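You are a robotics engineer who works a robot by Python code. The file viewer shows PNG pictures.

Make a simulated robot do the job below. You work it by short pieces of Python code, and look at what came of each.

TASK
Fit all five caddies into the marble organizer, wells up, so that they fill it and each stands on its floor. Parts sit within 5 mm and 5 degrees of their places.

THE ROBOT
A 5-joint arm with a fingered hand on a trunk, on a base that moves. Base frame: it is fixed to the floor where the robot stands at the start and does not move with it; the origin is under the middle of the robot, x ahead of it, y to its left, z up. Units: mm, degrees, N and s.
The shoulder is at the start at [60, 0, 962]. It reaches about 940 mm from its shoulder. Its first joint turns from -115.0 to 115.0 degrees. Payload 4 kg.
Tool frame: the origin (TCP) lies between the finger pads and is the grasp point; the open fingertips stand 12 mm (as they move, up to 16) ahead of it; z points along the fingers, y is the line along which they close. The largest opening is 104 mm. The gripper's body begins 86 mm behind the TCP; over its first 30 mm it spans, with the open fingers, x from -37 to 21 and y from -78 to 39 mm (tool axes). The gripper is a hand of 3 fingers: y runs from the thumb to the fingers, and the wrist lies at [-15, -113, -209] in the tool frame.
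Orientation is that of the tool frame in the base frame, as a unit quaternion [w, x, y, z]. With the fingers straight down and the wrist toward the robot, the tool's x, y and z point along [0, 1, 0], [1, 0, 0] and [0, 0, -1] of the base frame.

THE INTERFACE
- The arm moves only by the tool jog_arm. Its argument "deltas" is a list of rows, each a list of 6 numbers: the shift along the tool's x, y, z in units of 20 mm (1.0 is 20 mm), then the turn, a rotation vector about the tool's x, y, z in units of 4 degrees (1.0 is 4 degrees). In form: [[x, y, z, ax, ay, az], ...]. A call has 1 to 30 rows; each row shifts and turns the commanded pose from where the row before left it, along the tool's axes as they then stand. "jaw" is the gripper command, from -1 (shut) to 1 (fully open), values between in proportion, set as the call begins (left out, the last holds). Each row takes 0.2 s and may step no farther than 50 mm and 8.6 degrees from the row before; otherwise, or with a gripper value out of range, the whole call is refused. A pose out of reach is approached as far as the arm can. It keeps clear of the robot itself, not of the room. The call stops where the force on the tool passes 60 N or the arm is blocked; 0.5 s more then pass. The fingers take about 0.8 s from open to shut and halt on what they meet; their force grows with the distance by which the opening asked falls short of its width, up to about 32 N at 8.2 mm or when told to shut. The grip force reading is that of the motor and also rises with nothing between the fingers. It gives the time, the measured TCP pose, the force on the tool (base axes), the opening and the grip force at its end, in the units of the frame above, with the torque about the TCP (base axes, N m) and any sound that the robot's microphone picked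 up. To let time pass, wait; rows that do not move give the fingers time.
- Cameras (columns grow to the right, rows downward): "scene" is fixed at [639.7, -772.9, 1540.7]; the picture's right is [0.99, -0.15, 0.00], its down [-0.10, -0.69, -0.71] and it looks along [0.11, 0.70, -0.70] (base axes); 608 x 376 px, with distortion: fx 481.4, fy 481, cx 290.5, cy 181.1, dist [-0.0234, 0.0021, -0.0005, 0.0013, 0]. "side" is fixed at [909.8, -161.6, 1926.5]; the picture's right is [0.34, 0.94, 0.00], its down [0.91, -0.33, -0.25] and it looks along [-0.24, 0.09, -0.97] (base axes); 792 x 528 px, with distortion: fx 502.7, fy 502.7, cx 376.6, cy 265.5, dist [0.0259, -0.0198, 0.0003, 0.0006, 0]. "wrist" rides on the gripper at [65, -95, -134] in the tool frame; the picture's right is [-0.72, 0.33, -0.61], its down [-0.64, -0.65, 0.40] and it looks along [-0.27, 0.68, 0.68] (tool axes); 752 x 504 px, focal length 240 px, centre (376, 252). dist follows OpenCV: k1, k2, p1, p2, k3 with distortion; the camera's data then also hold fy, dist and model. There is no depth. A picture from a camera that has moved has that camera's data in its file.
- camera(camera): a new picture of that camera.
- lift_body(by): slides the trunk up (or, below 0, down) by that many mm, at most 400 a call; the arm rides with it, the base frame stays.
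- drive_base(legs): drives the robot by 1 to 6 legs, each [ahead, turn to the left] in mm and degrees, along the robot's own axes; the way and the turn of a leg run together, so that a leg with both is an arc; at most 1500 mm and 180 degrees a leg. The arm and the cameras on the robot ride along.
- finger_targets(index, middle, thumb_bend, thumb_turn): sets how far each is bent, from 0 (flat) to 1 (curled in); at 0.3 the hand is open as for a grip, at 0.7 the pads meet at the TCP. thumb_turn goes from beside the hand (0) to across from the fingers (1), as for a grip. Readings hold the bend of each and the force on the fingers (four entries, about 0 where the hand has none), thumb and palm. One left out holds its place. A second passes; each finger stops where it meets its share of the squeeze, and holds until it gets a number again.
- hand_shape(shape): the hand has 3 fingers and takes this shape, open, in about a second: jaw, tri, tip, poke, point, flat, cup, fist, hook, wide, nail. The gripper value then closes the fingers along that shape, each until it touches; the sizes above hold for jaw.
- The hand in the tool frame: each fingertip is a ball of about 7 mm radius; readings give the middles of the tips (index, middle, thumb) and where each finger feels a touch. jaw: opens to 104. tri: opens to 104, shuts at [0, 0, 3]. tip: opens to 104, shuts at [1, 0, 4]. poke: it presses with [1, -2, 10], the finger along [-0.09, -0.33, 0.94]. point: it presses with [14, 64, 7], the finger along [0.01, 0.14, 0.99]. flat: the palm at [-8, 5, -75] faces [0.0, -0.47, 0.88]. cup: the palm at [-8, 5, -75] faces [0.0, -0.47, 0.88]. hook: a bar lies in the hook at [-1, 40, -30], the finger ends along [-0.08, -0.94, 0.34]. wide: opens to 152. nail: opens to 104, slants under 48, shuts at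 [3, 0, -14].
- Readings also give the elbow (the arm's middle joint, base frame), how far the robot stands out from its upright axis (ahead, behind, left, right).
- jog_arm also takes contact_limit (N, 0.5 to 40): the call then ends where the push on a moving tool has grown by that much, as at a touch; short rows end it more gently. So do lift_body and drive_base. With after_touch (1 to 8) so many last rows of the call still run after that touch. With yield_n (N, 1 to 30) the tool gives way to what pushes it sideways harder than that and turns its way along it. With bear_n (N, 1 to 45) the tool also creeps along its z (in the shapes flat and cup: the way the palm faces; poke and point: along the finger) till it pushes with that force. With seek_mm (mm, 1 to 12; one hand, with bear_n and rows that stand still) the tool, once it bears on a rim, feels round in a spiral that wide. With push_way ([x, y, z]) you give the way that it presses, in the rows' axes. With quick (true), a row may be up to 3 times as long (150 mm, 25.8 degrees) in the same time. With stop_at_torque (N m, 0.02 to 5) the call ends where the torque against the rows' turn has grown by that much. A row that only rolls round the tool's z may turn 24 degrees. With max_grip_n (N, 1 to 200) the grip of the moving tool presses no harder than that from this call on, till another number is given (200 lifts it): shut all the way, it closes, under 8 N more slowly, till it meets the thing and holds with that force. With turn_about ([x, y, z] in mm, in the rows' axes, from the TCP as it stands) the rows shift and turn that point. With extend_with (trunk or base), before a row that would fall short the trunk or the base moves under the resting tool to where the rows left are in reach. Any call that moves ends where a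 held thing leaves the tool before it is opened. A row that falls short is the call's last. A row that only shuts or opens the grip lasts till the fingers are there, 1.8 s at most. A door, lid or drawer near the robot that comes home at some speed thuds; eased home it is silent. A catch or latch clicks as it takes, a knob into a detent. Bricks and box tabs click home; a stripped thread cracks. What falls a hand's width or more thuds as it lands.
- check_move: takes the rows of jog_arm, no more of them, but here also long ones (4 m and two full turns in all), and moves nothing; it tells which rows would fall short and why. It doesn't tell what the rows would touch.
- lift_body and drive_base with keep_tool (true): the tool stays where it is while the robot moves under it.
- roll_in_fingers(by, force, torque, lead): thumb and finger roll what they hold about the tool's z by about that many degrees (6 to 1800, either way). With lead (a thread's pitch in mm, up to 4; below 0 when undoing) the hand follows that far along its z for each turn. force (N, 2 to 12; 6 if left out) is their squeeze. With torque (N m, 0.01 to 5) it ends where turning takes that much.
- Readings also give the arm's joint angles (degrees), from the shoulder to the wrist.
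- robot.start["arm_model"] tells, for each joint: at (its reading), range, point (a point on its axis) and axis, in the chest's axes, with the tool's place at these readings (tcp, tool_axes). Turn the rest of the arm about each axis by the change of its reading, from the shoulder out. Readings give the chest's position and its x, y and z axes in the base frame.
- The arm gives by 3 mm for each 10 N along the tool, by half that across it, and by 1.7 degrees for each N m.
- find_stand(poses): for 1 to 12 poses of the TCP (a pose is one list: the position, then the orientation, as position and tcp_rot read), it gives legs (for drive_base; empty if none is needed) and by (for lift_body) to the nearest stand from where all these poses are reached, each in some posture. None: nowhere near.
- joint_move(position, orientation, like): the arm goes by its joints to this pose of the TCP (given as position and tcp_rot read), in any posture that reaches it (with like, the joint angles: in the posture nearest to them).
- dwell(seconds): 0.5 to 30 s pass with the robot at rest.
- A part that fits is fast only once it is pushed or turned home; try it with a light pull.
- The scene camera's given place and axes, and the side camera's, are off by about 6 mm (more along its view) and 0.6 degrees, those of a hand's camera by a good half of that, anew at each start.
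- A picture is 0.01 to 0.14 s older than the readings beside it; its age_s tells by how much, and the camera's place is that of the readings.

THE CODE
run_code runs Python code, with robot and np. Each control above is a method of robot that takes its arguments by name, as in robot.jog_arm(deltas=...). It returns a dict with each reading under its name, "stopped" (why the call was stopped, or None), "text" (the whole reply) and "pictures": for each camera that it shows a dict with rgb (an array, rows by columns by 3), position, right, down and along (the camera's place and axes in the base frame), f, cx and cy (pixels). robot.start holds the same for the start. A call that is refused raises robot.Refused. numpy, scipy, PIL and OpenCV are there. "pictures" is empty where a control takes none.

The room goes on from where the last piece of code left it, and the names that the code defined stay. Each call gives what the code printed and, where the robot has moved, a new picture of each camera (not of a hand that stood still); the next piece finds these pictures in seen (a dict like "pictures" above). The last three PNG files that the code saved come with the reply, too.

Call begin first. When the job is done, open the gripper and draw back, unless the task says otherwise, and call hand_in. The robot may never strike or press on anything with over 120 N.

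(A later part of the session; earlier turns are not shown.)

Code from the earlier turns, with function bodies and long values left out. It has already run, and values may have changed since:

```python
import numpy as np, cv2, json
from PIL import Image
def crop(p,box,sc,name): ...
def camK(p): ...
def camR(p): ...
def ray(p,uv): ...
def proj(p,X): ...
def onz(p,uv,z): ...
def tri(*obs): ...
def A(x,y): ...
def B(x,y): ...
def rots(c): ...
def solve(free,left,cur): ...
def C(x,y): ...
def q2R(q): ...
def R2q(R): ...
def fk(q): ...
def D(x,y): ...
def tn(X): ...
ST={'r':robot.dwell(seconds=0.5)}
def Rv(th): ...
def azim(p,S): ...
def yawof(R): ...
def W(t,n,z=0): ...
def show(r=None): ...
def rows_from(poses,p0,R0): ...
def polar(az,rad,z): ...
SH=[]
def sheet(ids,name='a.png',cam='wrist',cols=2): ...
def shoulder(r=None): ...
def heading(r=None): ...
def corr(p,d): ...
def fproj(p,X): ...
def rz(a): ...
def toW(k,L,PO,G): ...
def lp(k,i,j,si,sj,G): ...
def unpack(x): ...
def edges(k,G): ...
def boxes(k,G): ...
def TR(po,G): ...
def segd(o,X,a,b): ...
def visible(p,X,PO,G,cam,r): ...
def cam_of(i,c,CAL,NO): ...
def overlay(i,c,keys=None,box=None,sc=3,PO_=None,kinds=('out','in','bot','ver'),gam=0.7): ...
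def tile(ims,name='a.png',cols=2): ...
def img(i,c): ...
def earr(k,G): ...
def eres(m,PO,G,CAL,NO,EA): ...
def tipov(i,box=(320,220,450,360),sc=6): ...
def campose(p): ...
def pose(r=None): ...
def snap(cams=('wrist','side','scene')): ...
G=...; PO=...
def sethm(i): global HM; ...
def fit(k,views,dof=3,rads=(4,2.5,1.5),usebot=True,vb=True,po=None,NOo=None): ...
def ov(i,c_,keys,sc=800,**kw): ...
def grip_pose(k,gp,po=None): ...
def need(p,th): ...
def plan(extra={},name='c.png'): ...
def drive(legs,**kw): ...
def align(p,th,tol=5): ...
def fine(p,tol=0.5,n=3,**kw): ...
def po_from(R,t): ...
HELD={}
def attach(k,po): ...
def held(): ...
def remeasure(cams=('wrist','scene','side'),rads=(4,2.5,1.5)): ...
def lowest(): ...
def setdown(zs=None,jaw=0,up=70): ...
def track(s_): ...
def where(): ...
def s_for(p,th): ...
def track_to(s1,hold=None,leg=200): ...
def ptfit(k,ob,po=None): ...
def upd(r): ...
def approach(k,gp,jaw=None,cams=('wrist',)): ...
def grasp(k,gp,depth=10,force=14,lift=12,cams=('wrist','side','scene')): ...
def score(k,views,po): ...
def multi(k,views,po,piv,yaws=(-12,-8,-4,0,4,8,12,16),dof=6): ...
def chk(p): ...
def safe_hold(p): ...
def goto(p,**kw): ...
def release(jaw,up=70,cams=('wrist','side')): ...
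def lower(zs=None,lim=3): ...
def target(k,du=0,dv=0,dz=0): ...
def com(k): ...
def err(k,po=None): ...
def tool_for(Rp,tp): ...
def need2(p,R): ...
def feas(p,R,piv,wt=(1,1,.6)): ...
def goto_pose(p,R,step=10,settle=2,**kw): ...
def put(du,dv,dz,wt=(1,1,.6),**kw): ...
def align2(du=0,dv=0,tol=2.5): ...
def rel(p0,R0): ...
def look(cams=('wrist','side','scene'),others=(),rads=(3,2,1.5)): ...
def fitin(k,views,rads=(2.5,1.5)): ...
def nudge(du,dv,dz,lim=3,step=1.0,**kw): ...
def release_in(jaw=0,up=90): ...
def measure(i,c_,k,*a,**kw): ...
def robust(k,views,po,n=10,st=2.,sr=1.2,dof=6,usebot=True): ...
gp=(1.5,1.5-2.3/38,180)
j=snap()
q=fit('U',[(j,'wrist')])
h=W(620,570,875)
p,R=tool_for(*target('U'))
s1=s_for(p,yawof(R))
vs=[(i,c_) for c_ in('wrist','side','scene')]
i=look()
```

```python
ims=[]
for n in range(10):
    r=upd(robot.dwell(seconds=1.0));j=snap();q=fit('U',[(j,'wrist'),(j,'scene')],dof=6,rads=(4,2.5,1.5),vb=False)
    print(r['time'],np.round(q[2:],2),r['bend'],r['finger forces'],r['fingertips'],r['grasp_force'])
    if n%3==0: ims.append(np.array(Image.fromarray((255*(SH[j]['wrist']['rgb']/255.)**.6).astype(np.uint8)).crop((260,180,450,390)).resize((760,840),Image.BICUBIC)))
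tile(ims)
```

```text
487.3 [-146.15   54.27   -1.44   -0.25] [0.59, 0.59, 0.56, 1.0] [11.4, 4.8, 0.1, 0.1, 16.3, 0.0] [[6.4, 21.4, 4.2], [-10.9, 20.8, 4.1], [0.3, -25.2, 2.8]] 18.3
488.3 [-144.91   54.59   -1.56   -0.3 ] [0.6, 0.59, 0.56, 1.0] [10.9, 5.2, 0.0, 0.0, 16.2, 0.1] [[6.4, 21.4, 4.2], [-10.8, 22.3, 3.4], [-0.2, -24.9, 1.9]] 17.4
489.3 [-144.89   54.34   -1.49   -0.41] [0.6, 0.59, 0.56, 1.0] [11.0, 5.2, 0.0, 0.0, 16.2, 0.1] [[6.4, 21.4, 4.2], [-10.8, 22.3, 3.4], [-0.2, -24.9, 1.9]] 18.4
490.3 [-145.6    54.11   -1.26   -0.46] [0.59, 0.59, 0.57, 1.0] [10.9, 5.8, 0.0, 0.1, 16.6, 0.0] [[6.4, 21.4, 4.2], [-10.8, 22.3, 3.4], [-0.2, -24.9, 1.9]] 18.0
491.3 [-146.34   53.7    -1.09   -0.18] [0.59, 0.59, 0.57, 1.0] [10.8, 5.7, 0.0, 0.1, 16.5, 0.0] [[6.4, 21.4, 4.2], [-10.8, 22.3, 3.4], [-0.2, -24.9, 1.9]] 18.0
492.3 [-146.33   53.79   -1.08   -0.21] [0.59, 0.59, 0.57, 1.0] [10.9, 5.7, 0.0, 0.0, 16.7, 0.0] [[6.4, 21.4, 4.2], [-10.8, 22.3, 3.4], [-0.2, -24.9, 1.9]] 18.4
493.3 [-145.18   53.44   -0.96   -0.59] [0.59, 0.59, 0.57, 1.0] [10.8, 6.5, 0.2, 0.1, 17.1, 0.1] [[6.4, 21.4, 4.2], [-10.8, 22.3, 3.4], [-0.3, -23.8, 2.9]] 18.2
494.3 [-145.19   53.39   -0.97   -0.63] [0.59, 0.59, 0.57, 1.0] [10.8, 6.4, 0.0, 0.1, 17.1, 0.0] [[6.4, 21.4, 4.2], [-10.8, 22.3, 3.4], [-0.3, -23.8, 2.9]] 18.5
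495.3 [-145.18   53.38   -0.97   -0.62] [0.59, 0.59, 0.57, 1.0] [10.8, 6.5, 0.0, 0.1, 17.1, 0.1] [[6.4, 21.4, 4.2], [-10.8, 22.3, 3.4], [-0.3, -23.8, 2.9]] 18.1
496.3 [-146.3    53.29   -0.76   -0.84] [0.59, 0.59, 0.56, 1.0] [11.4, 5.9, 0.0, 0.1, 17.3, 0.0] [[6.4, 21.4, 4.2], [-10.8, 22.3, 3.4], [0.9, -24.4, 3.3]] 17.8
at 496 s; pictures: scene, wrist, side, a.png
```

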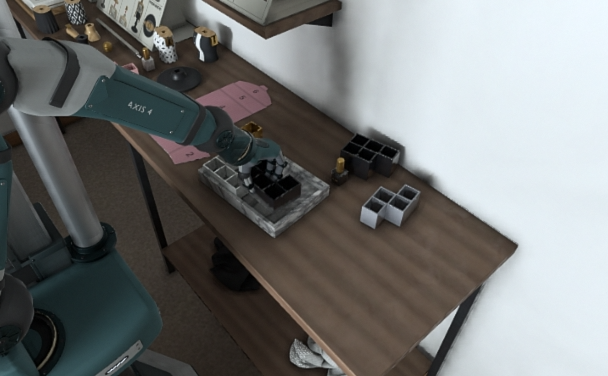

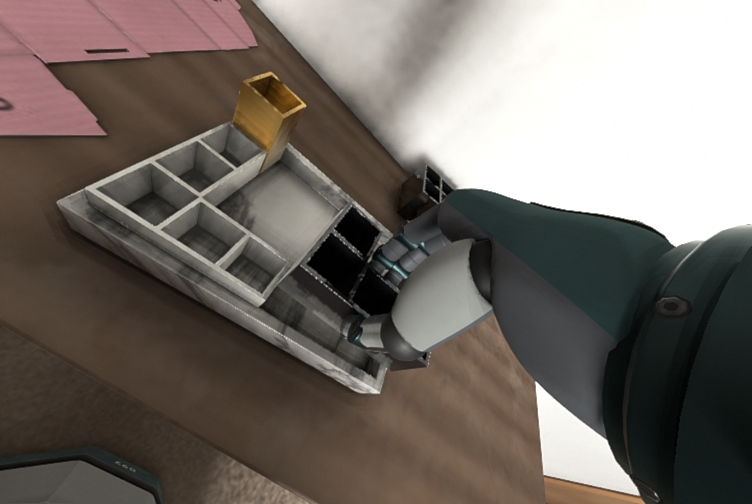

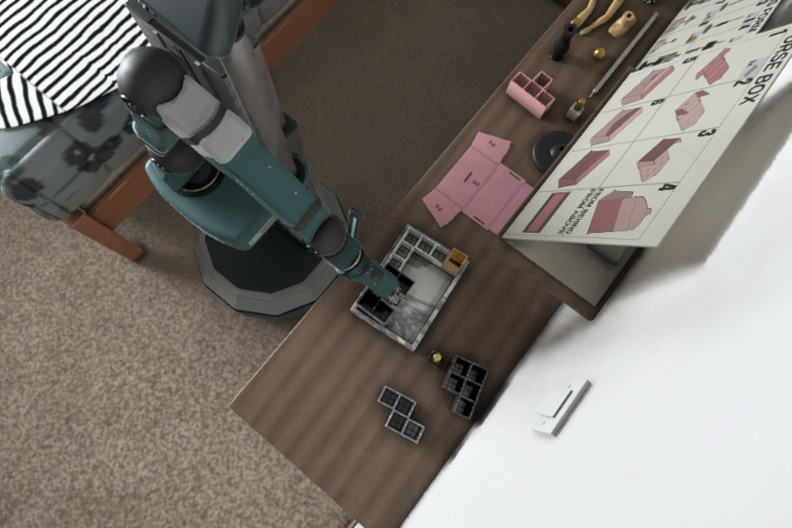

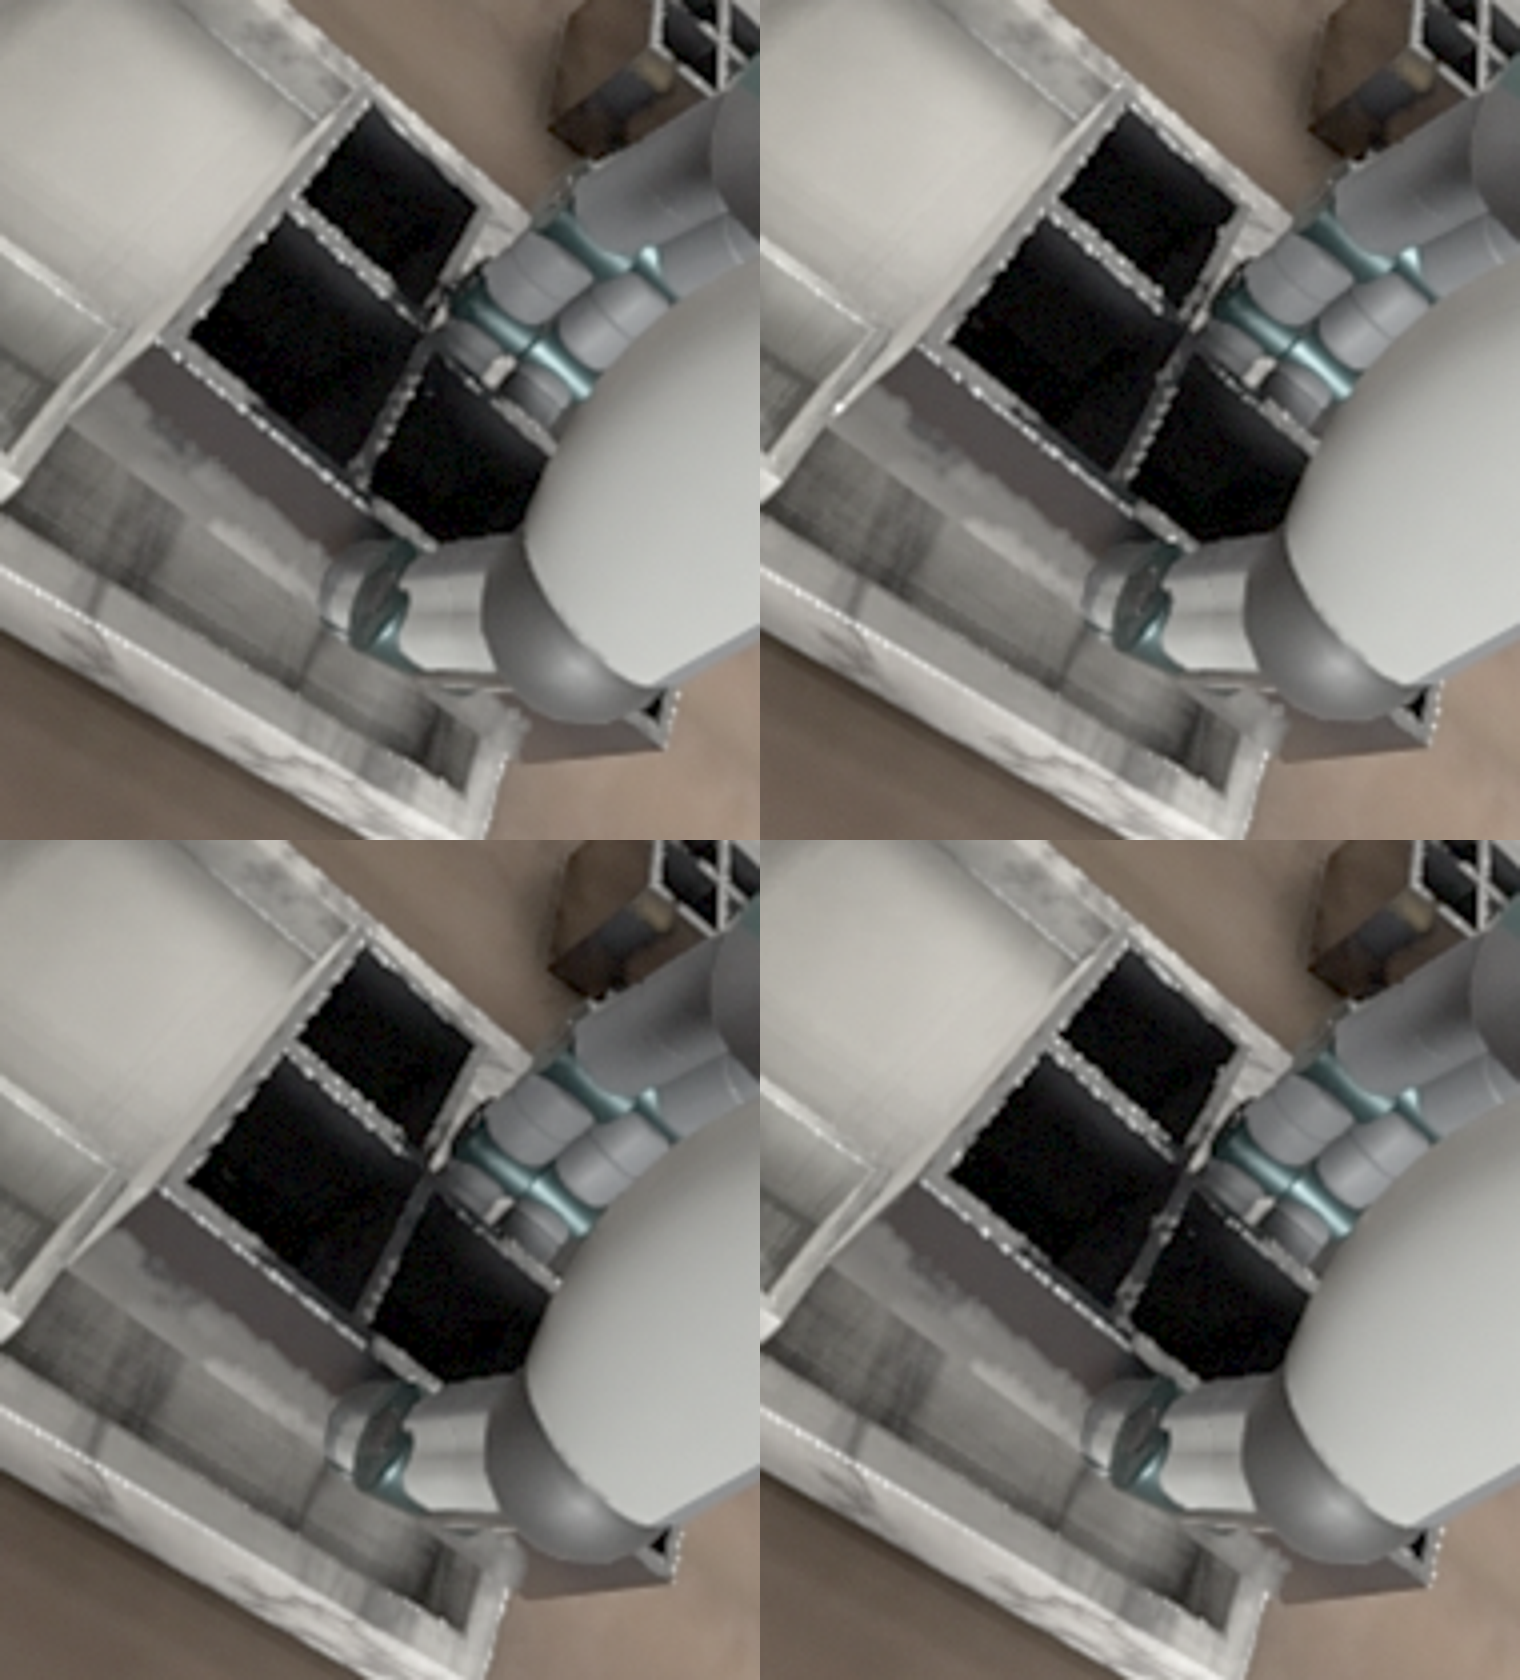

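```python
q=list(q);R,t=TR(q,G);cm=R@com('U')+t;M=rz(-145.6-q[2]);attach('U',po_from(M@R,cm+M@(t-cm)))
put(-3,43,45);align2();put(-4,43,24,step=5,contact_limit=2.5);i=look()
r=put(-4,43,6,step=2,contact_limit=2.5);assert not r['stopped']
nudge(0,0,-10);err('U');nudge(0,0,1.2,lim=8)
nudge(8,0,0);i=look();tile([ov(i,'wrist','UVO',sc=900),ov(i,'scene','UVO',sc=900)])
```

```text
align rest 0.3
U off: du -4.27 dv 42.83 dz 25.86 | about u 0.04 v -0.38 yaw -0.17
  organizer seen: wrist [ 0.17 -0.08  0.09] side [0.28 0.06 0.08]
STOPPED: stopped in row 10: the force on the tool changed by as much as was asked; the commanded pose now lies on the r
  moved [ 0.42  1.19 -6.76] F(u,v,z) [-0.12 -0.16  0.5 ] [10.9, 6.0, 0.0, 0.0, 17.3, 0.1]
U off: du -3.70 dv 42.11 dz -1.37 | about u 0.16 v -0.40 yaw -0.33
  moved [-0.45  0.23 -0.04] F(u,v,z) [ 0.07 -0.17 -1.12] [10.9, 6.2, 0.0, 0.0, 16.9, 0.1]
STOPPED: stopped in row 8: the force on the tool changed by as much as was asked; the commanded pose now lies on the ro
  moved [ 5.72  0.7  -0.3 ] F(u,v,z) [-1.14  0.48 -1.6 ] [10.9, 6.1, 0.0, 0.0, 17.0, 0.0]
U off: du 1.32 dv 42.83 dz -1.34 | about u 0.33 v -0.52 yaw 0.01
  organizer seen: wrist [ 0.17 -0.29 -0.06] side [ 0.41 -0.26  0.14]
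at 509 s; pictures: scene, wrist, side, a.png
```

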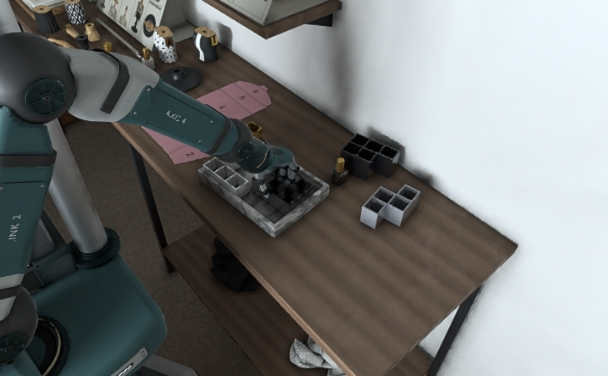

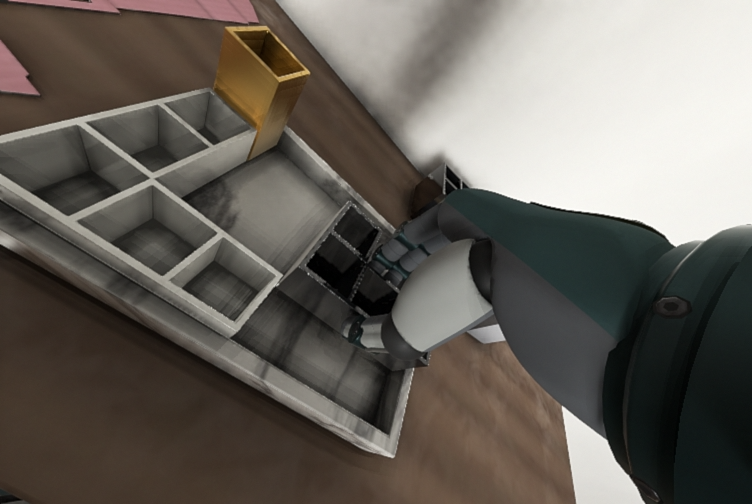

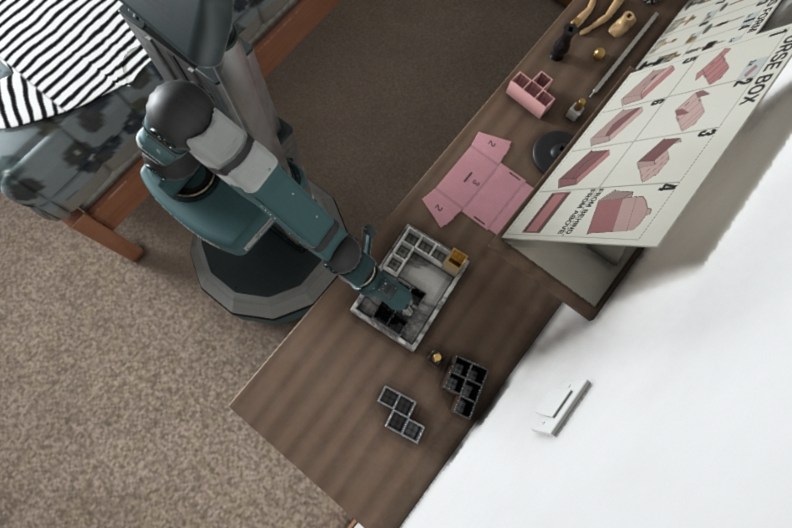

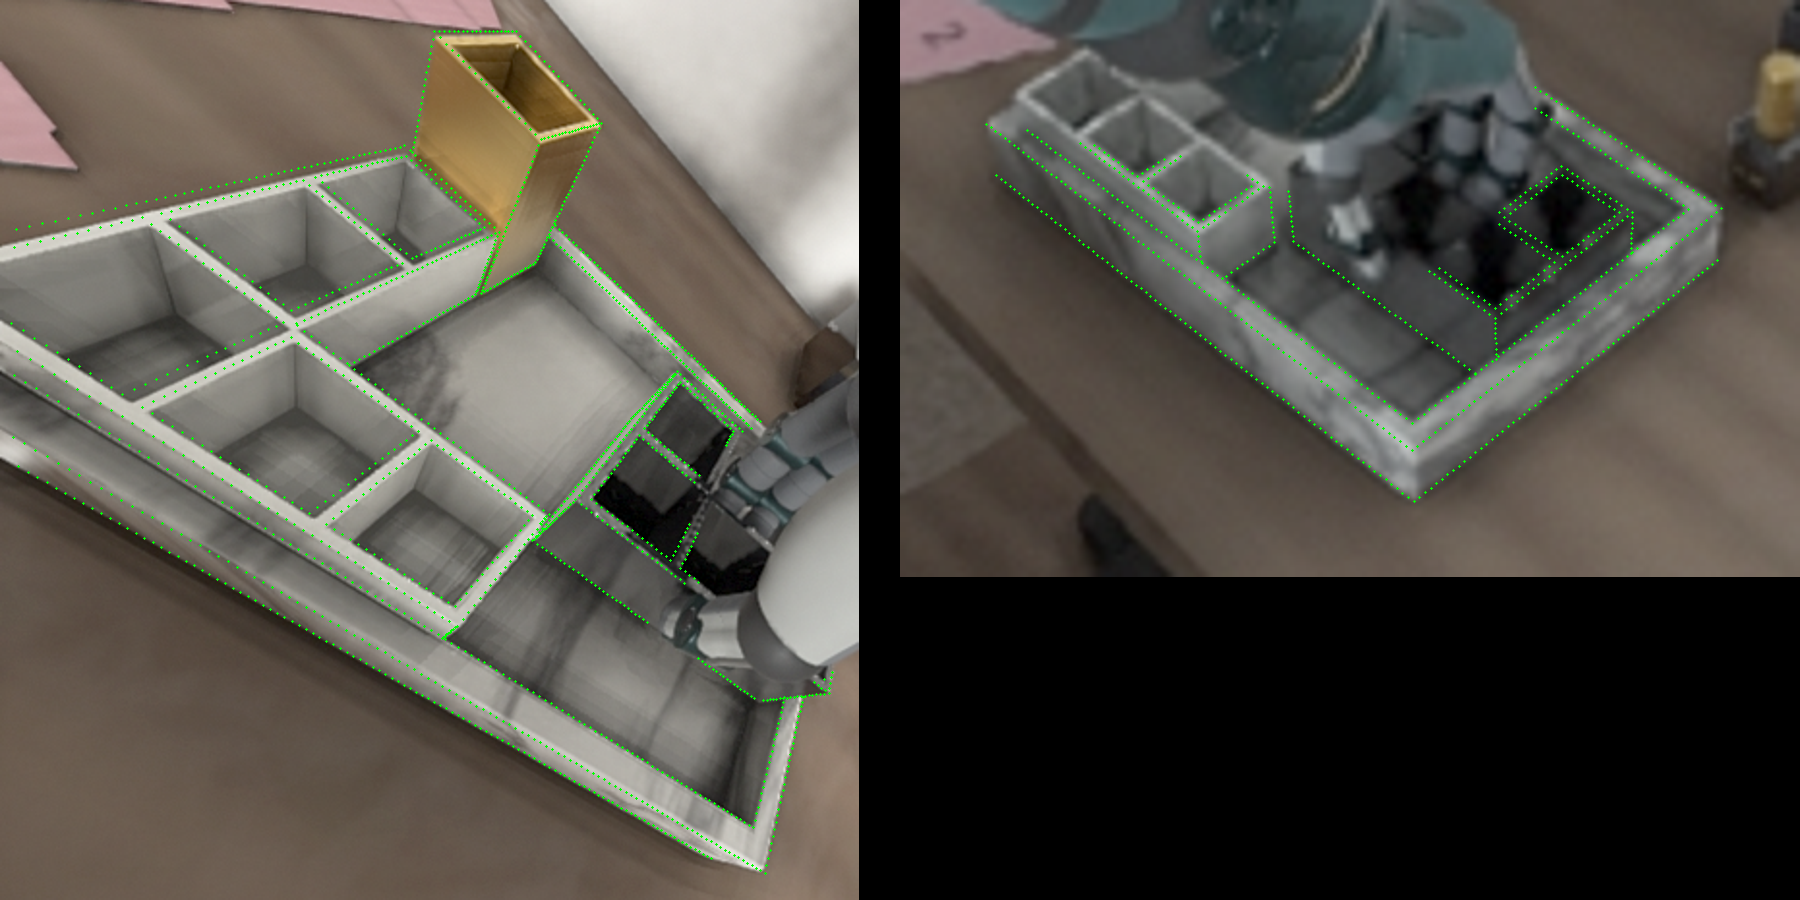

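```python
G['hf']=12.5;PO['V']=po_from(*target('V',-1.1,-1.2,0))
r=nudge(-0.8,-36,0,step=2);err('U')
if not r['stopped']:
    nudge(0,-12,0,step=1);err('U');nudge(3,0,0,lim=2.5);nudge(0,0,-3,lim=2.5)
i=look();tile([ov(i,'wrist','UVO',sc=900),ov(i,'scene','UVO',sc=900)])
```

```text
moved [ -0.19 -35.77  -0.2 ] F(u,v,z) [-0.4  -0.39 -0.78] [11.4, 4.7, 0.0, 0.1, 16.0, 0.0]
U off: du 1.01 dv 7.07 dz -0.39 | about u 0.34 v -0.33 yaw 0.01
STOPPED: stopped in row 9: the force on the tool changed by as much as was asked; the commanded pose now lies on the ro
  moved [ 1.49 -7.09  1.38] F(u,v,z) [-0.04  0.28 -1.2 ] [11.7, 5.2, 0.0, 0.1, 16.6, 0.1]
U off: du 2.61 dv -0.03 dz 1.01 | about u 0.35 v -0.49 yaw -0.08
STOPPED: stopped in row 5: the force on the tool changed by as much as was asked; the commanded pose now lies on the ro
  moved [-1.28 -0.79 -0.4 ] F(u,v,z) [-1.72 -0.95 -0.5 ] [11.5, 5.0, 0.0, 0.1, 16.8, 0.1]
STOPPED: stopped in row 5: the force on the tool changed by as much as was asked; the commanded pose now lies on the ro
  moved [ 0.68  1.94 -1.46] F(u,v,z) [-0.52  0.03  1.93] [11.6, 5.1, 0.0, 0.0, 17.3, 0.0]
U off: du 1.51 dv 0.51 dz -0.59 | about u 0.41 v -0.51 yaw -0.01
  organizer seen: wrist [ 0.45 -0.19 -0.04] side [ 0.3  -0.45  0.17]
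at 518 s; pictures: scene, wrist, side, a.png
```

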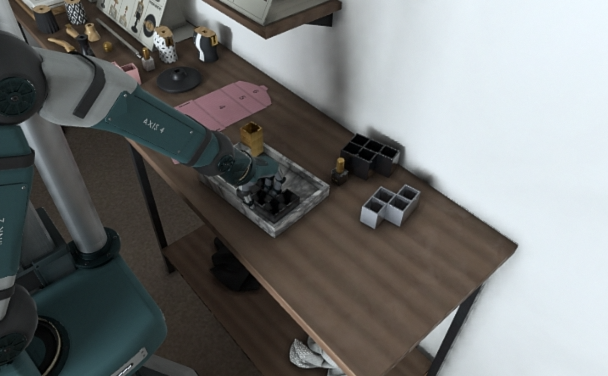

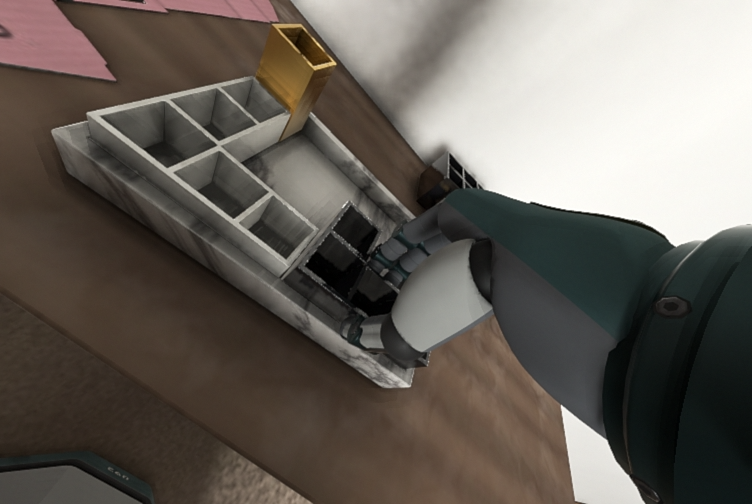

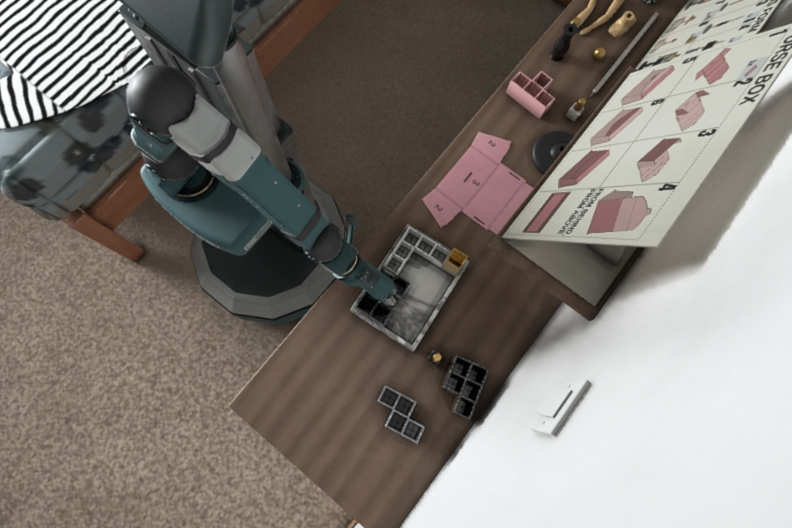

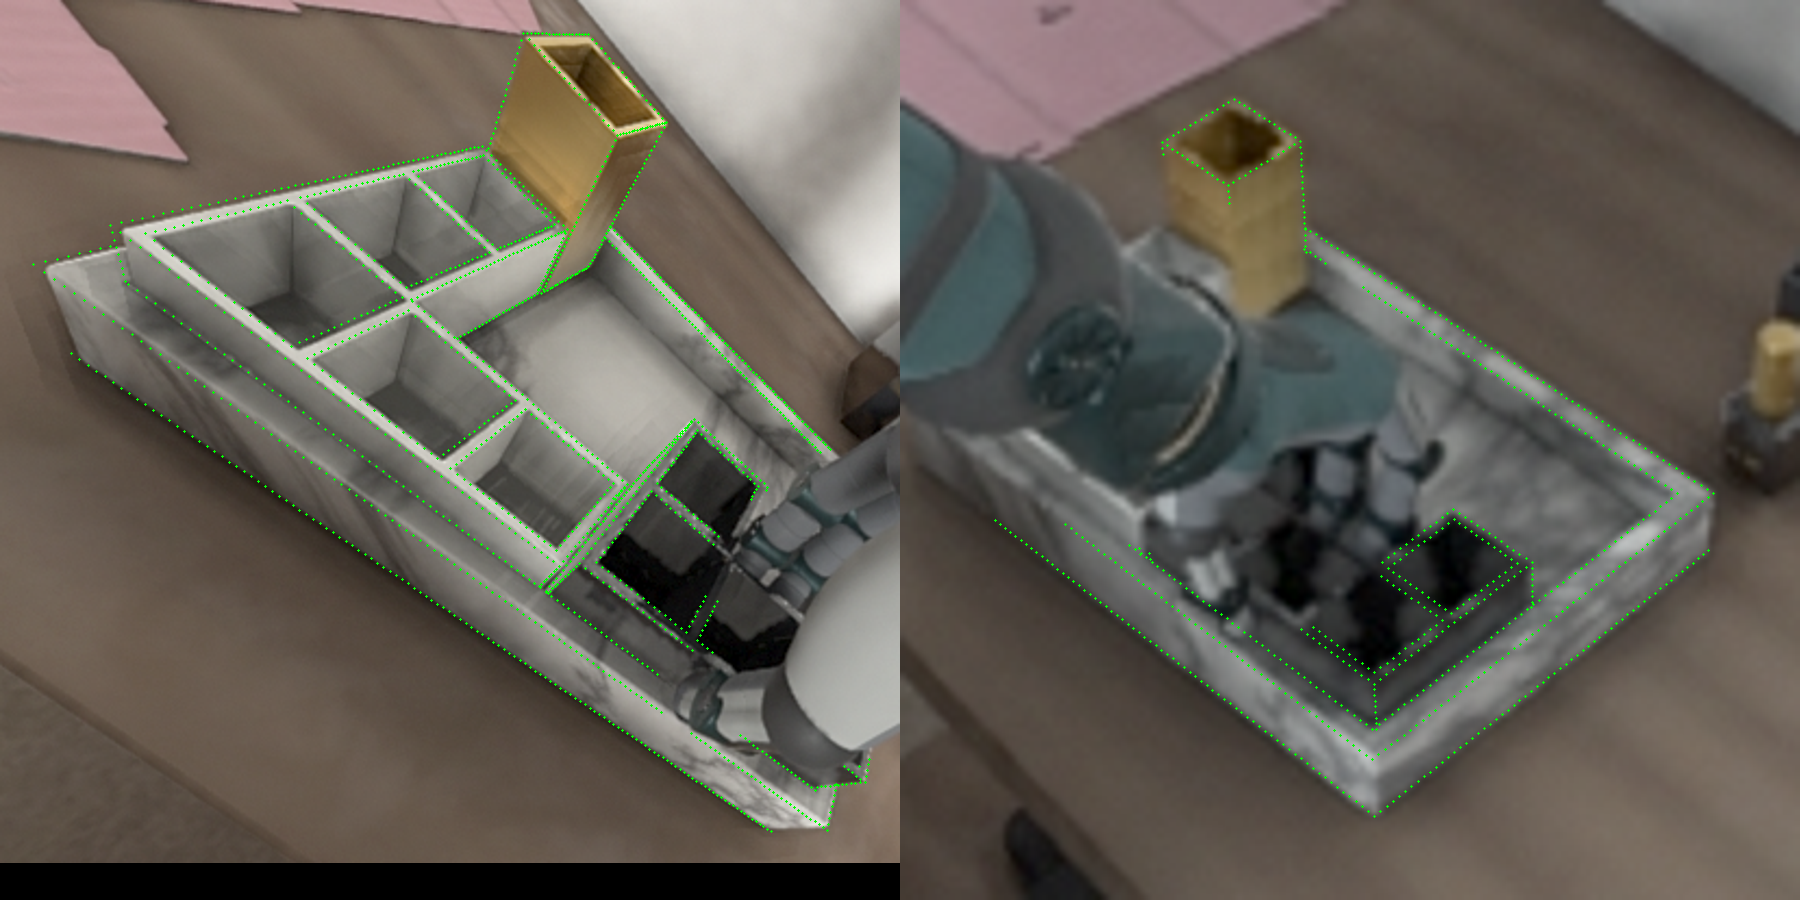

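```python
nudge(0,-3,0,lim=2.5);i=release_in()
goto(W(560,560,900));j=snap()
def survey(keys,views):
    PO['O']=fit('O',views,rads=(2.5,1.5))
    for k in keys:
        q=PO[k][:3]+[G['hf']];EA=None
        q6=fit(k,views,dof=6,rads=(2.5,1.5),vb=False,usebot=False,po=q+[0,0]);err(k,q6);PO[k]=q6
survey('VU',[(i,'wrist'),(j,'wrist'),(j,'side'),(j,'scene')])
tile([ov(i,'wrist','UVO',sc=900),ov(j,'side','UVO',sc=900)])
```

```text
STOPPED: stopped in row 4: the force on the tool changed by as much as was asked; the commanded pose now lies on the ro
  moved [-0.26 -0.93  0.08] F(u,v,z) [-1.02  0.14 -1.2 ] [11.9, 5.5, 0.1, 0.0, 17.0, 0.1]
open 51.9 [0.1, 0.1, 0.0, 0.0, 0.0, 0.0]
U off: du 0.75 dv -0.59 dz -0.52 | about u -0.12 v -0.34 yaw -0.07
O [571.09  39.14 -52.97] n [176, 151, 113, 67] med|r| 0.11
V off: du -0.69 dv -0.96 dz -0.19 | about u 0.31 v -0.13 yaw 0.27
U off: du 0.97 dv -1.75 dz 0.33 | about u -0.78 v 0.19 yaw 0.07
at 526 s; pictures: scene, wrist, side, a.png
```

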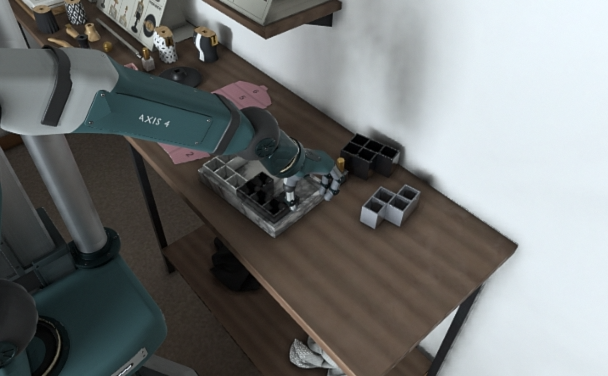

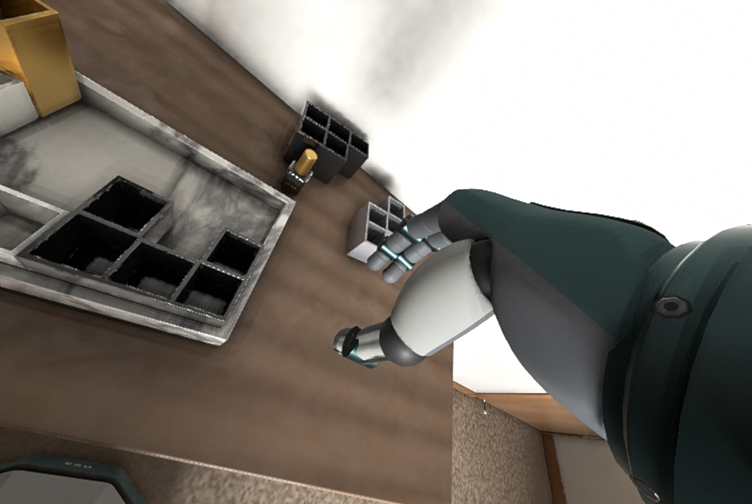

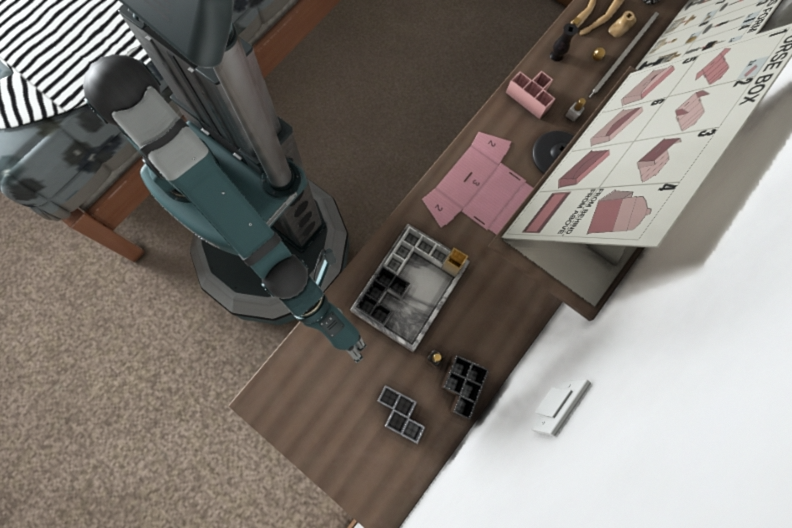

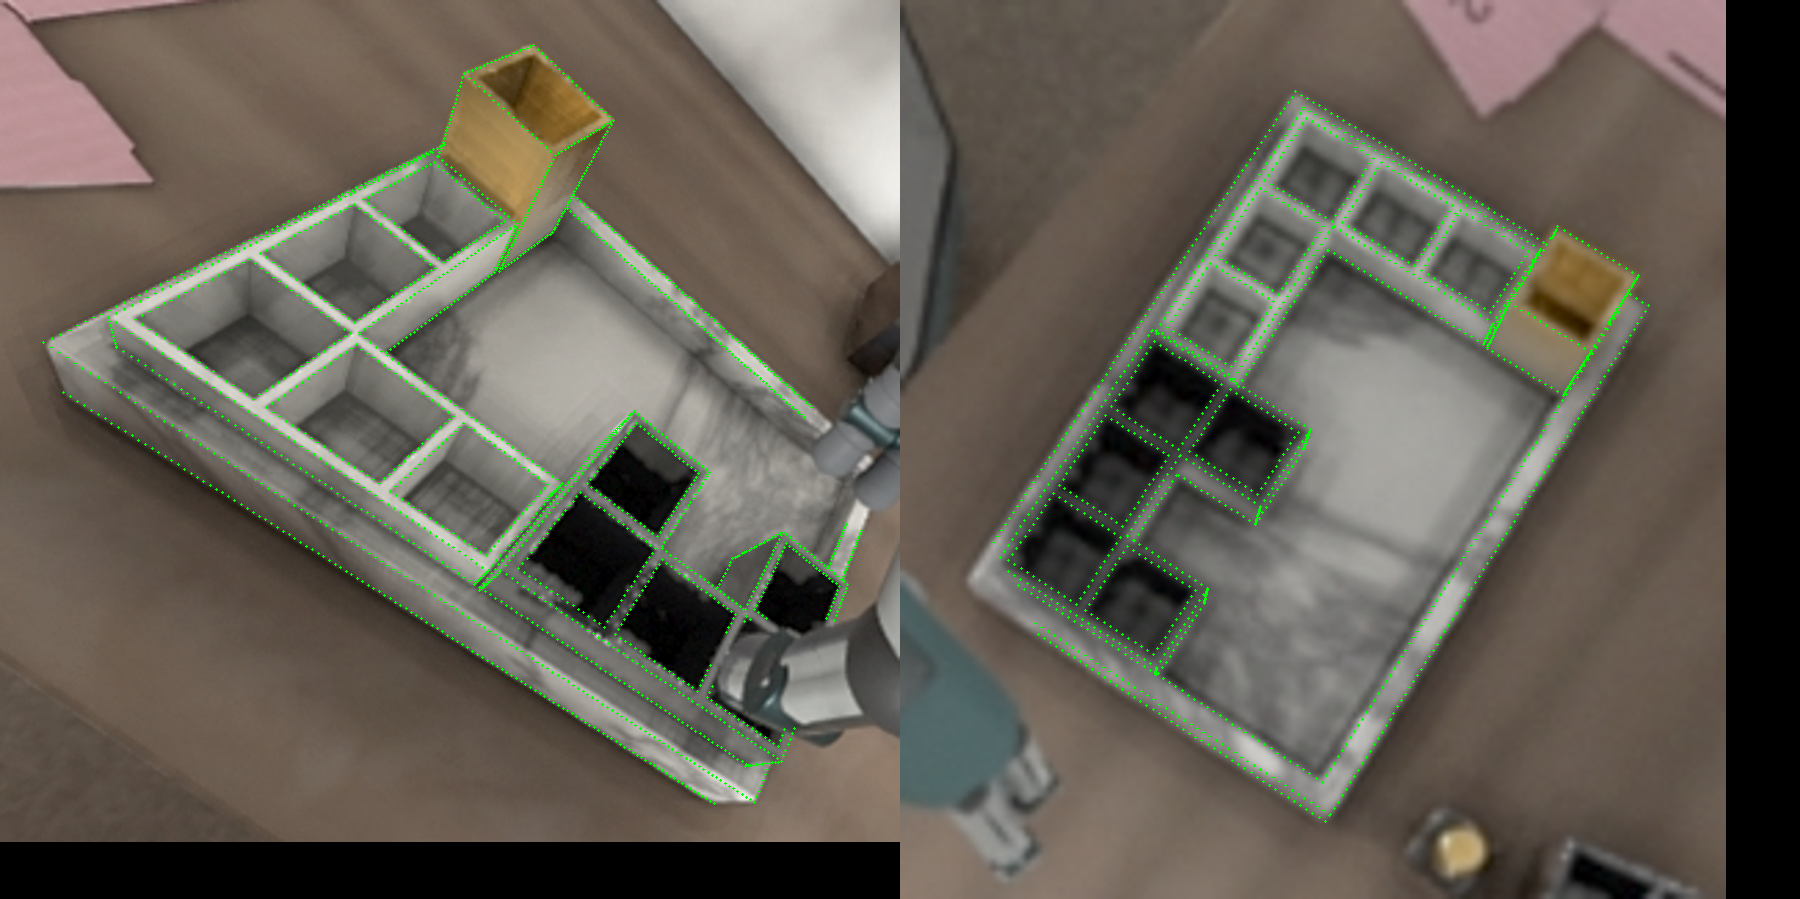

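```python
PO['O']=[571.3,38.4,-52.9];PO['V']=po_from(*target('V',-1.0,-1.1,0));PO['U']=po_from(*target('U',1.0,-1.1,0))
gp=(0.45,1.5-1.1/38,90);p,th=grip_pose('S',gp);s1=s_for(p,th)
track_to(s1,hold=W(620,600,900),leg=220)
if abs(ST['r']['joint angles'][0])>0: print(need(p,th),th-heading())
i=approach('S',gp);tile([ov(i,'wrist','S'),ov(i,'scene','S')])
```

```text
track s -110 radius 717 q1 -102 err 0.1
at [-112.5   -1.1   -0. ]
(np.float64(1.8281368389121624), np.float64(717.8480755418034)) 101.54094567129263
align rest [  1.8 717.8]
S [ 891.05 -140.25  -46.96] n [127] med|r| 0.14
p [ 943.72 -114.75  828.46] tn [591.6  744.16] yaw 42.73 tilt [0.1, 0.02] F [-0.3, 0.38, 0.11] w 51.9 0.1 | base tn [689.57  42.68] h -58.6 q [-101.4, 46.5, 0.0, 70.9, 0.0, 25.6, 0.2] cz 961.9
yaw wanted 43.03577455909965 stands out [286.0, 286.0, 770.0, 326.0]
S [ 890.83 -139.44  -47.04] n [88] med|r| 0.12
at 539 s; pictures: scene, wrist, side, a.png
```

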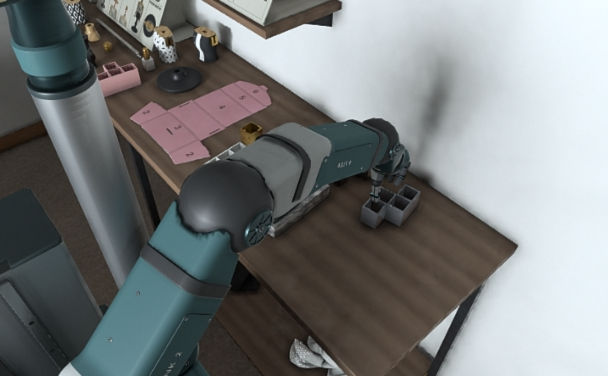

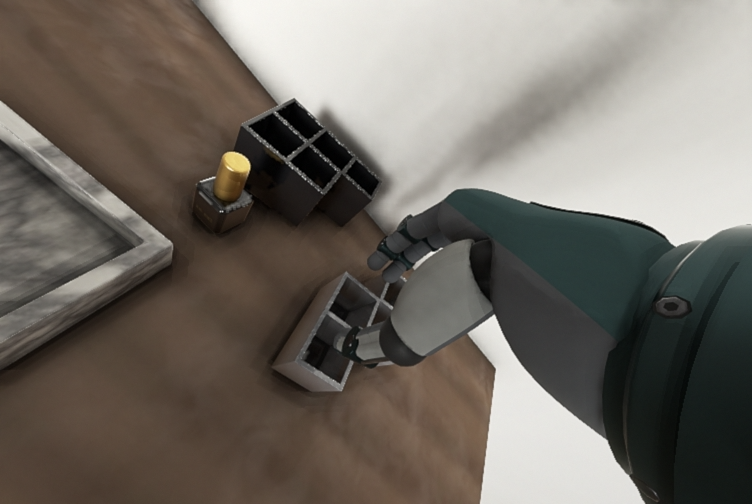

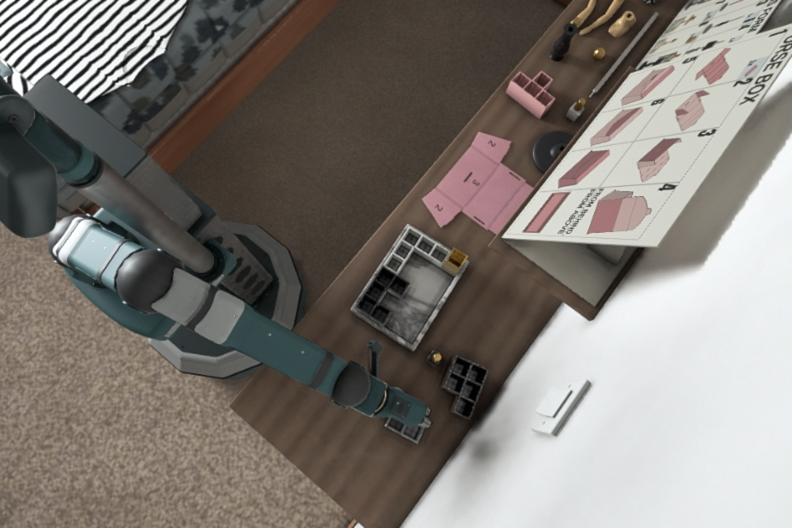

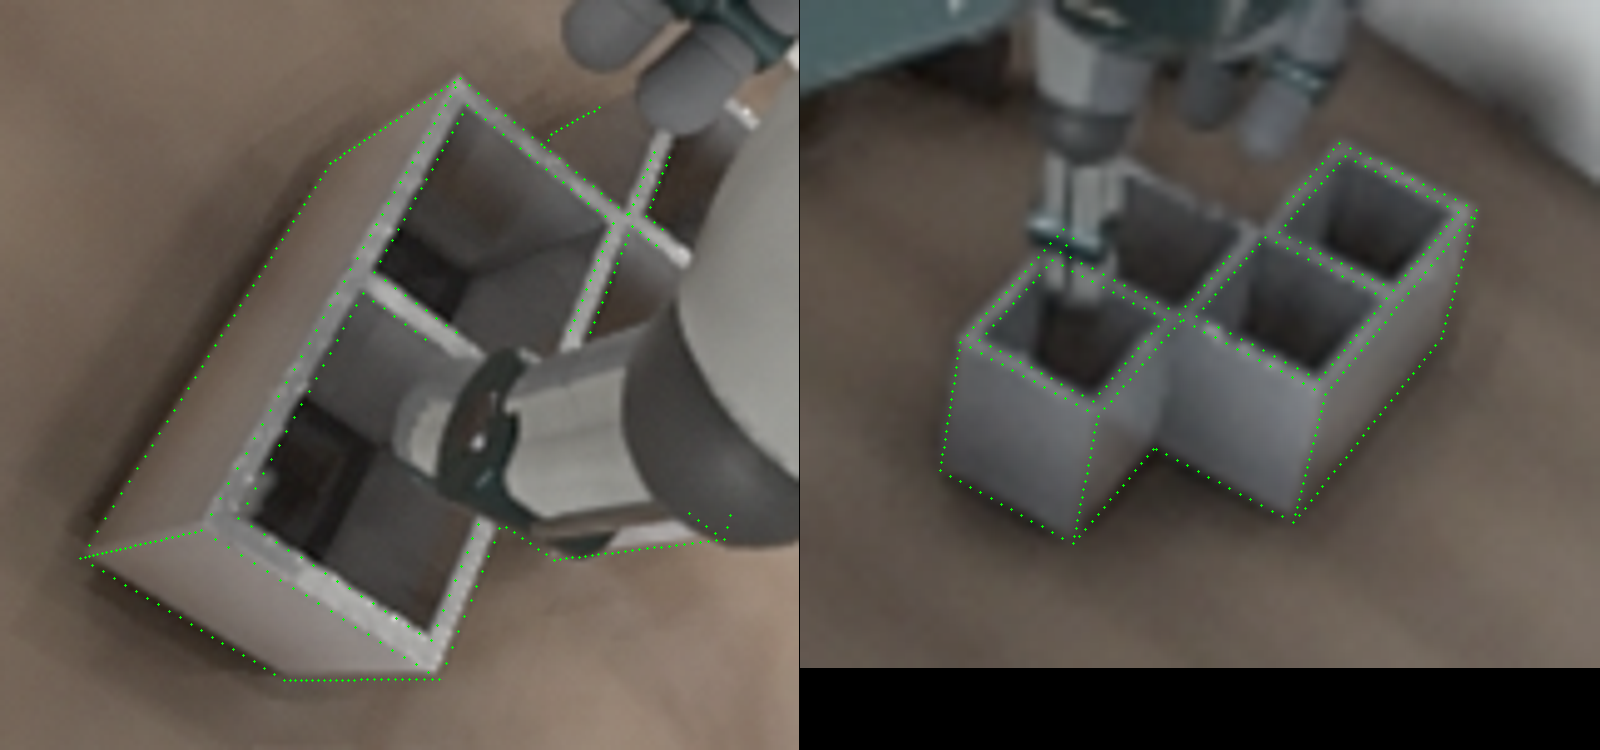

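```python
i=grasp('S',gp,depth=8,force=16)
assert HELD and ST['r']['grip_width']>28
z=G['zt']+G['hS']-8+85;goto(pose()[0]*[1,1,0]+[0,0,z],step=15);h=W(620,600,z);goto(h)
p,R=tool_for(*target('S'));s1=s_for(p,yawof(R))
track_to(s1,hold=W(560,600,z),leg=160)
goto([p[0],p[1],z],step=20);i=remeasure();align2(1,0);put(1,8,50);show();i=look();tile([ov(i,'wrist','SUVO',sc=900),ov(i,'scene','SUVO',sc=900)])
```

```text
p [ 943.  -114.2  800.1] tn [590.75 743.84] yaw 42.99 tilt [0.02, -0.01] F [-0.05, -0.07, -0.08] w 33.7 16.1 | base tn [689.57  42.68] h -58.6 q [-101.5, 48.7, 0.0, 71.8, 0.0, 22.5, 0.0] cz 961.9
[[5.6, 21.3, 4.8], [-11.0, 23.0, 4.4], [0.2, -26.2, 2.9]] [10.1, 4.6, 0.0, 0.0, 14.6, 0.0] [[6.0, 17.5, 4.0], [-10.5, 17.8, 4.0], [-0.4, -21.1, 2.9]]
p [ 943.35 -113.36  813.13] tn [590.22 744.58] yaw 42.91 tilt [0.05, -0.03] F [-0.11, -0.05, -0.98] w 33.7 16.0 | base tn [689.57  42.68] h -58.6 q [-101.5, 47.7, 0.0, 71.4, 0.0, 23.9, 0.0] cz 961.9
[10.1, 4.3, 0.0, 0.0, 14.5, 0.0] [[6.1, 18.0, 2.9], [-11.5, 18.5, 4.3], [1.0, -21.6, 2.6]]
S [ 890.55 -140.8   -45.81   12.84    0.43    1.39] n [59, 15, 66] med|r| 0.13
  change vs predicted [-0.79 -1.47  1.24 -0.22  0.45  1.36]
track s -378 radius 576 q1 -94 err 0.0
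at [-376.    -0.7   -0. ]
S [692.54 -59.15 -53.08  85.92   0.33   1.26] n [51, 72, 29] med|r| 0.12
  change vs predicted [-0.35 -0.1  -0.41  0.18 -0.3  -0.04]
align rest -0.9
p [754.66 -34.17 864.06] tn [424.01 625.22] yaw 35.91 tilt [-1.17, -0.07] F [0.13, 0.09, -1.16] w 32.6 16.0 | base tn [407.48  42.69] h -58.7 q [-93.1, 22.8, 0.0, 104.6, 0.0, 15.7, -1.8] cz 962.3
S off: du -0.01 dv 6.63 dz 52.22 | about u 0.20 v 0.03 yaw -0.31
  organizer seen: wrist [ 0.45 -0.52 -0.15] side [ 0.36 -0.18  0.03]
at 561 s; pictures: scene, wrist, side, a.png
```

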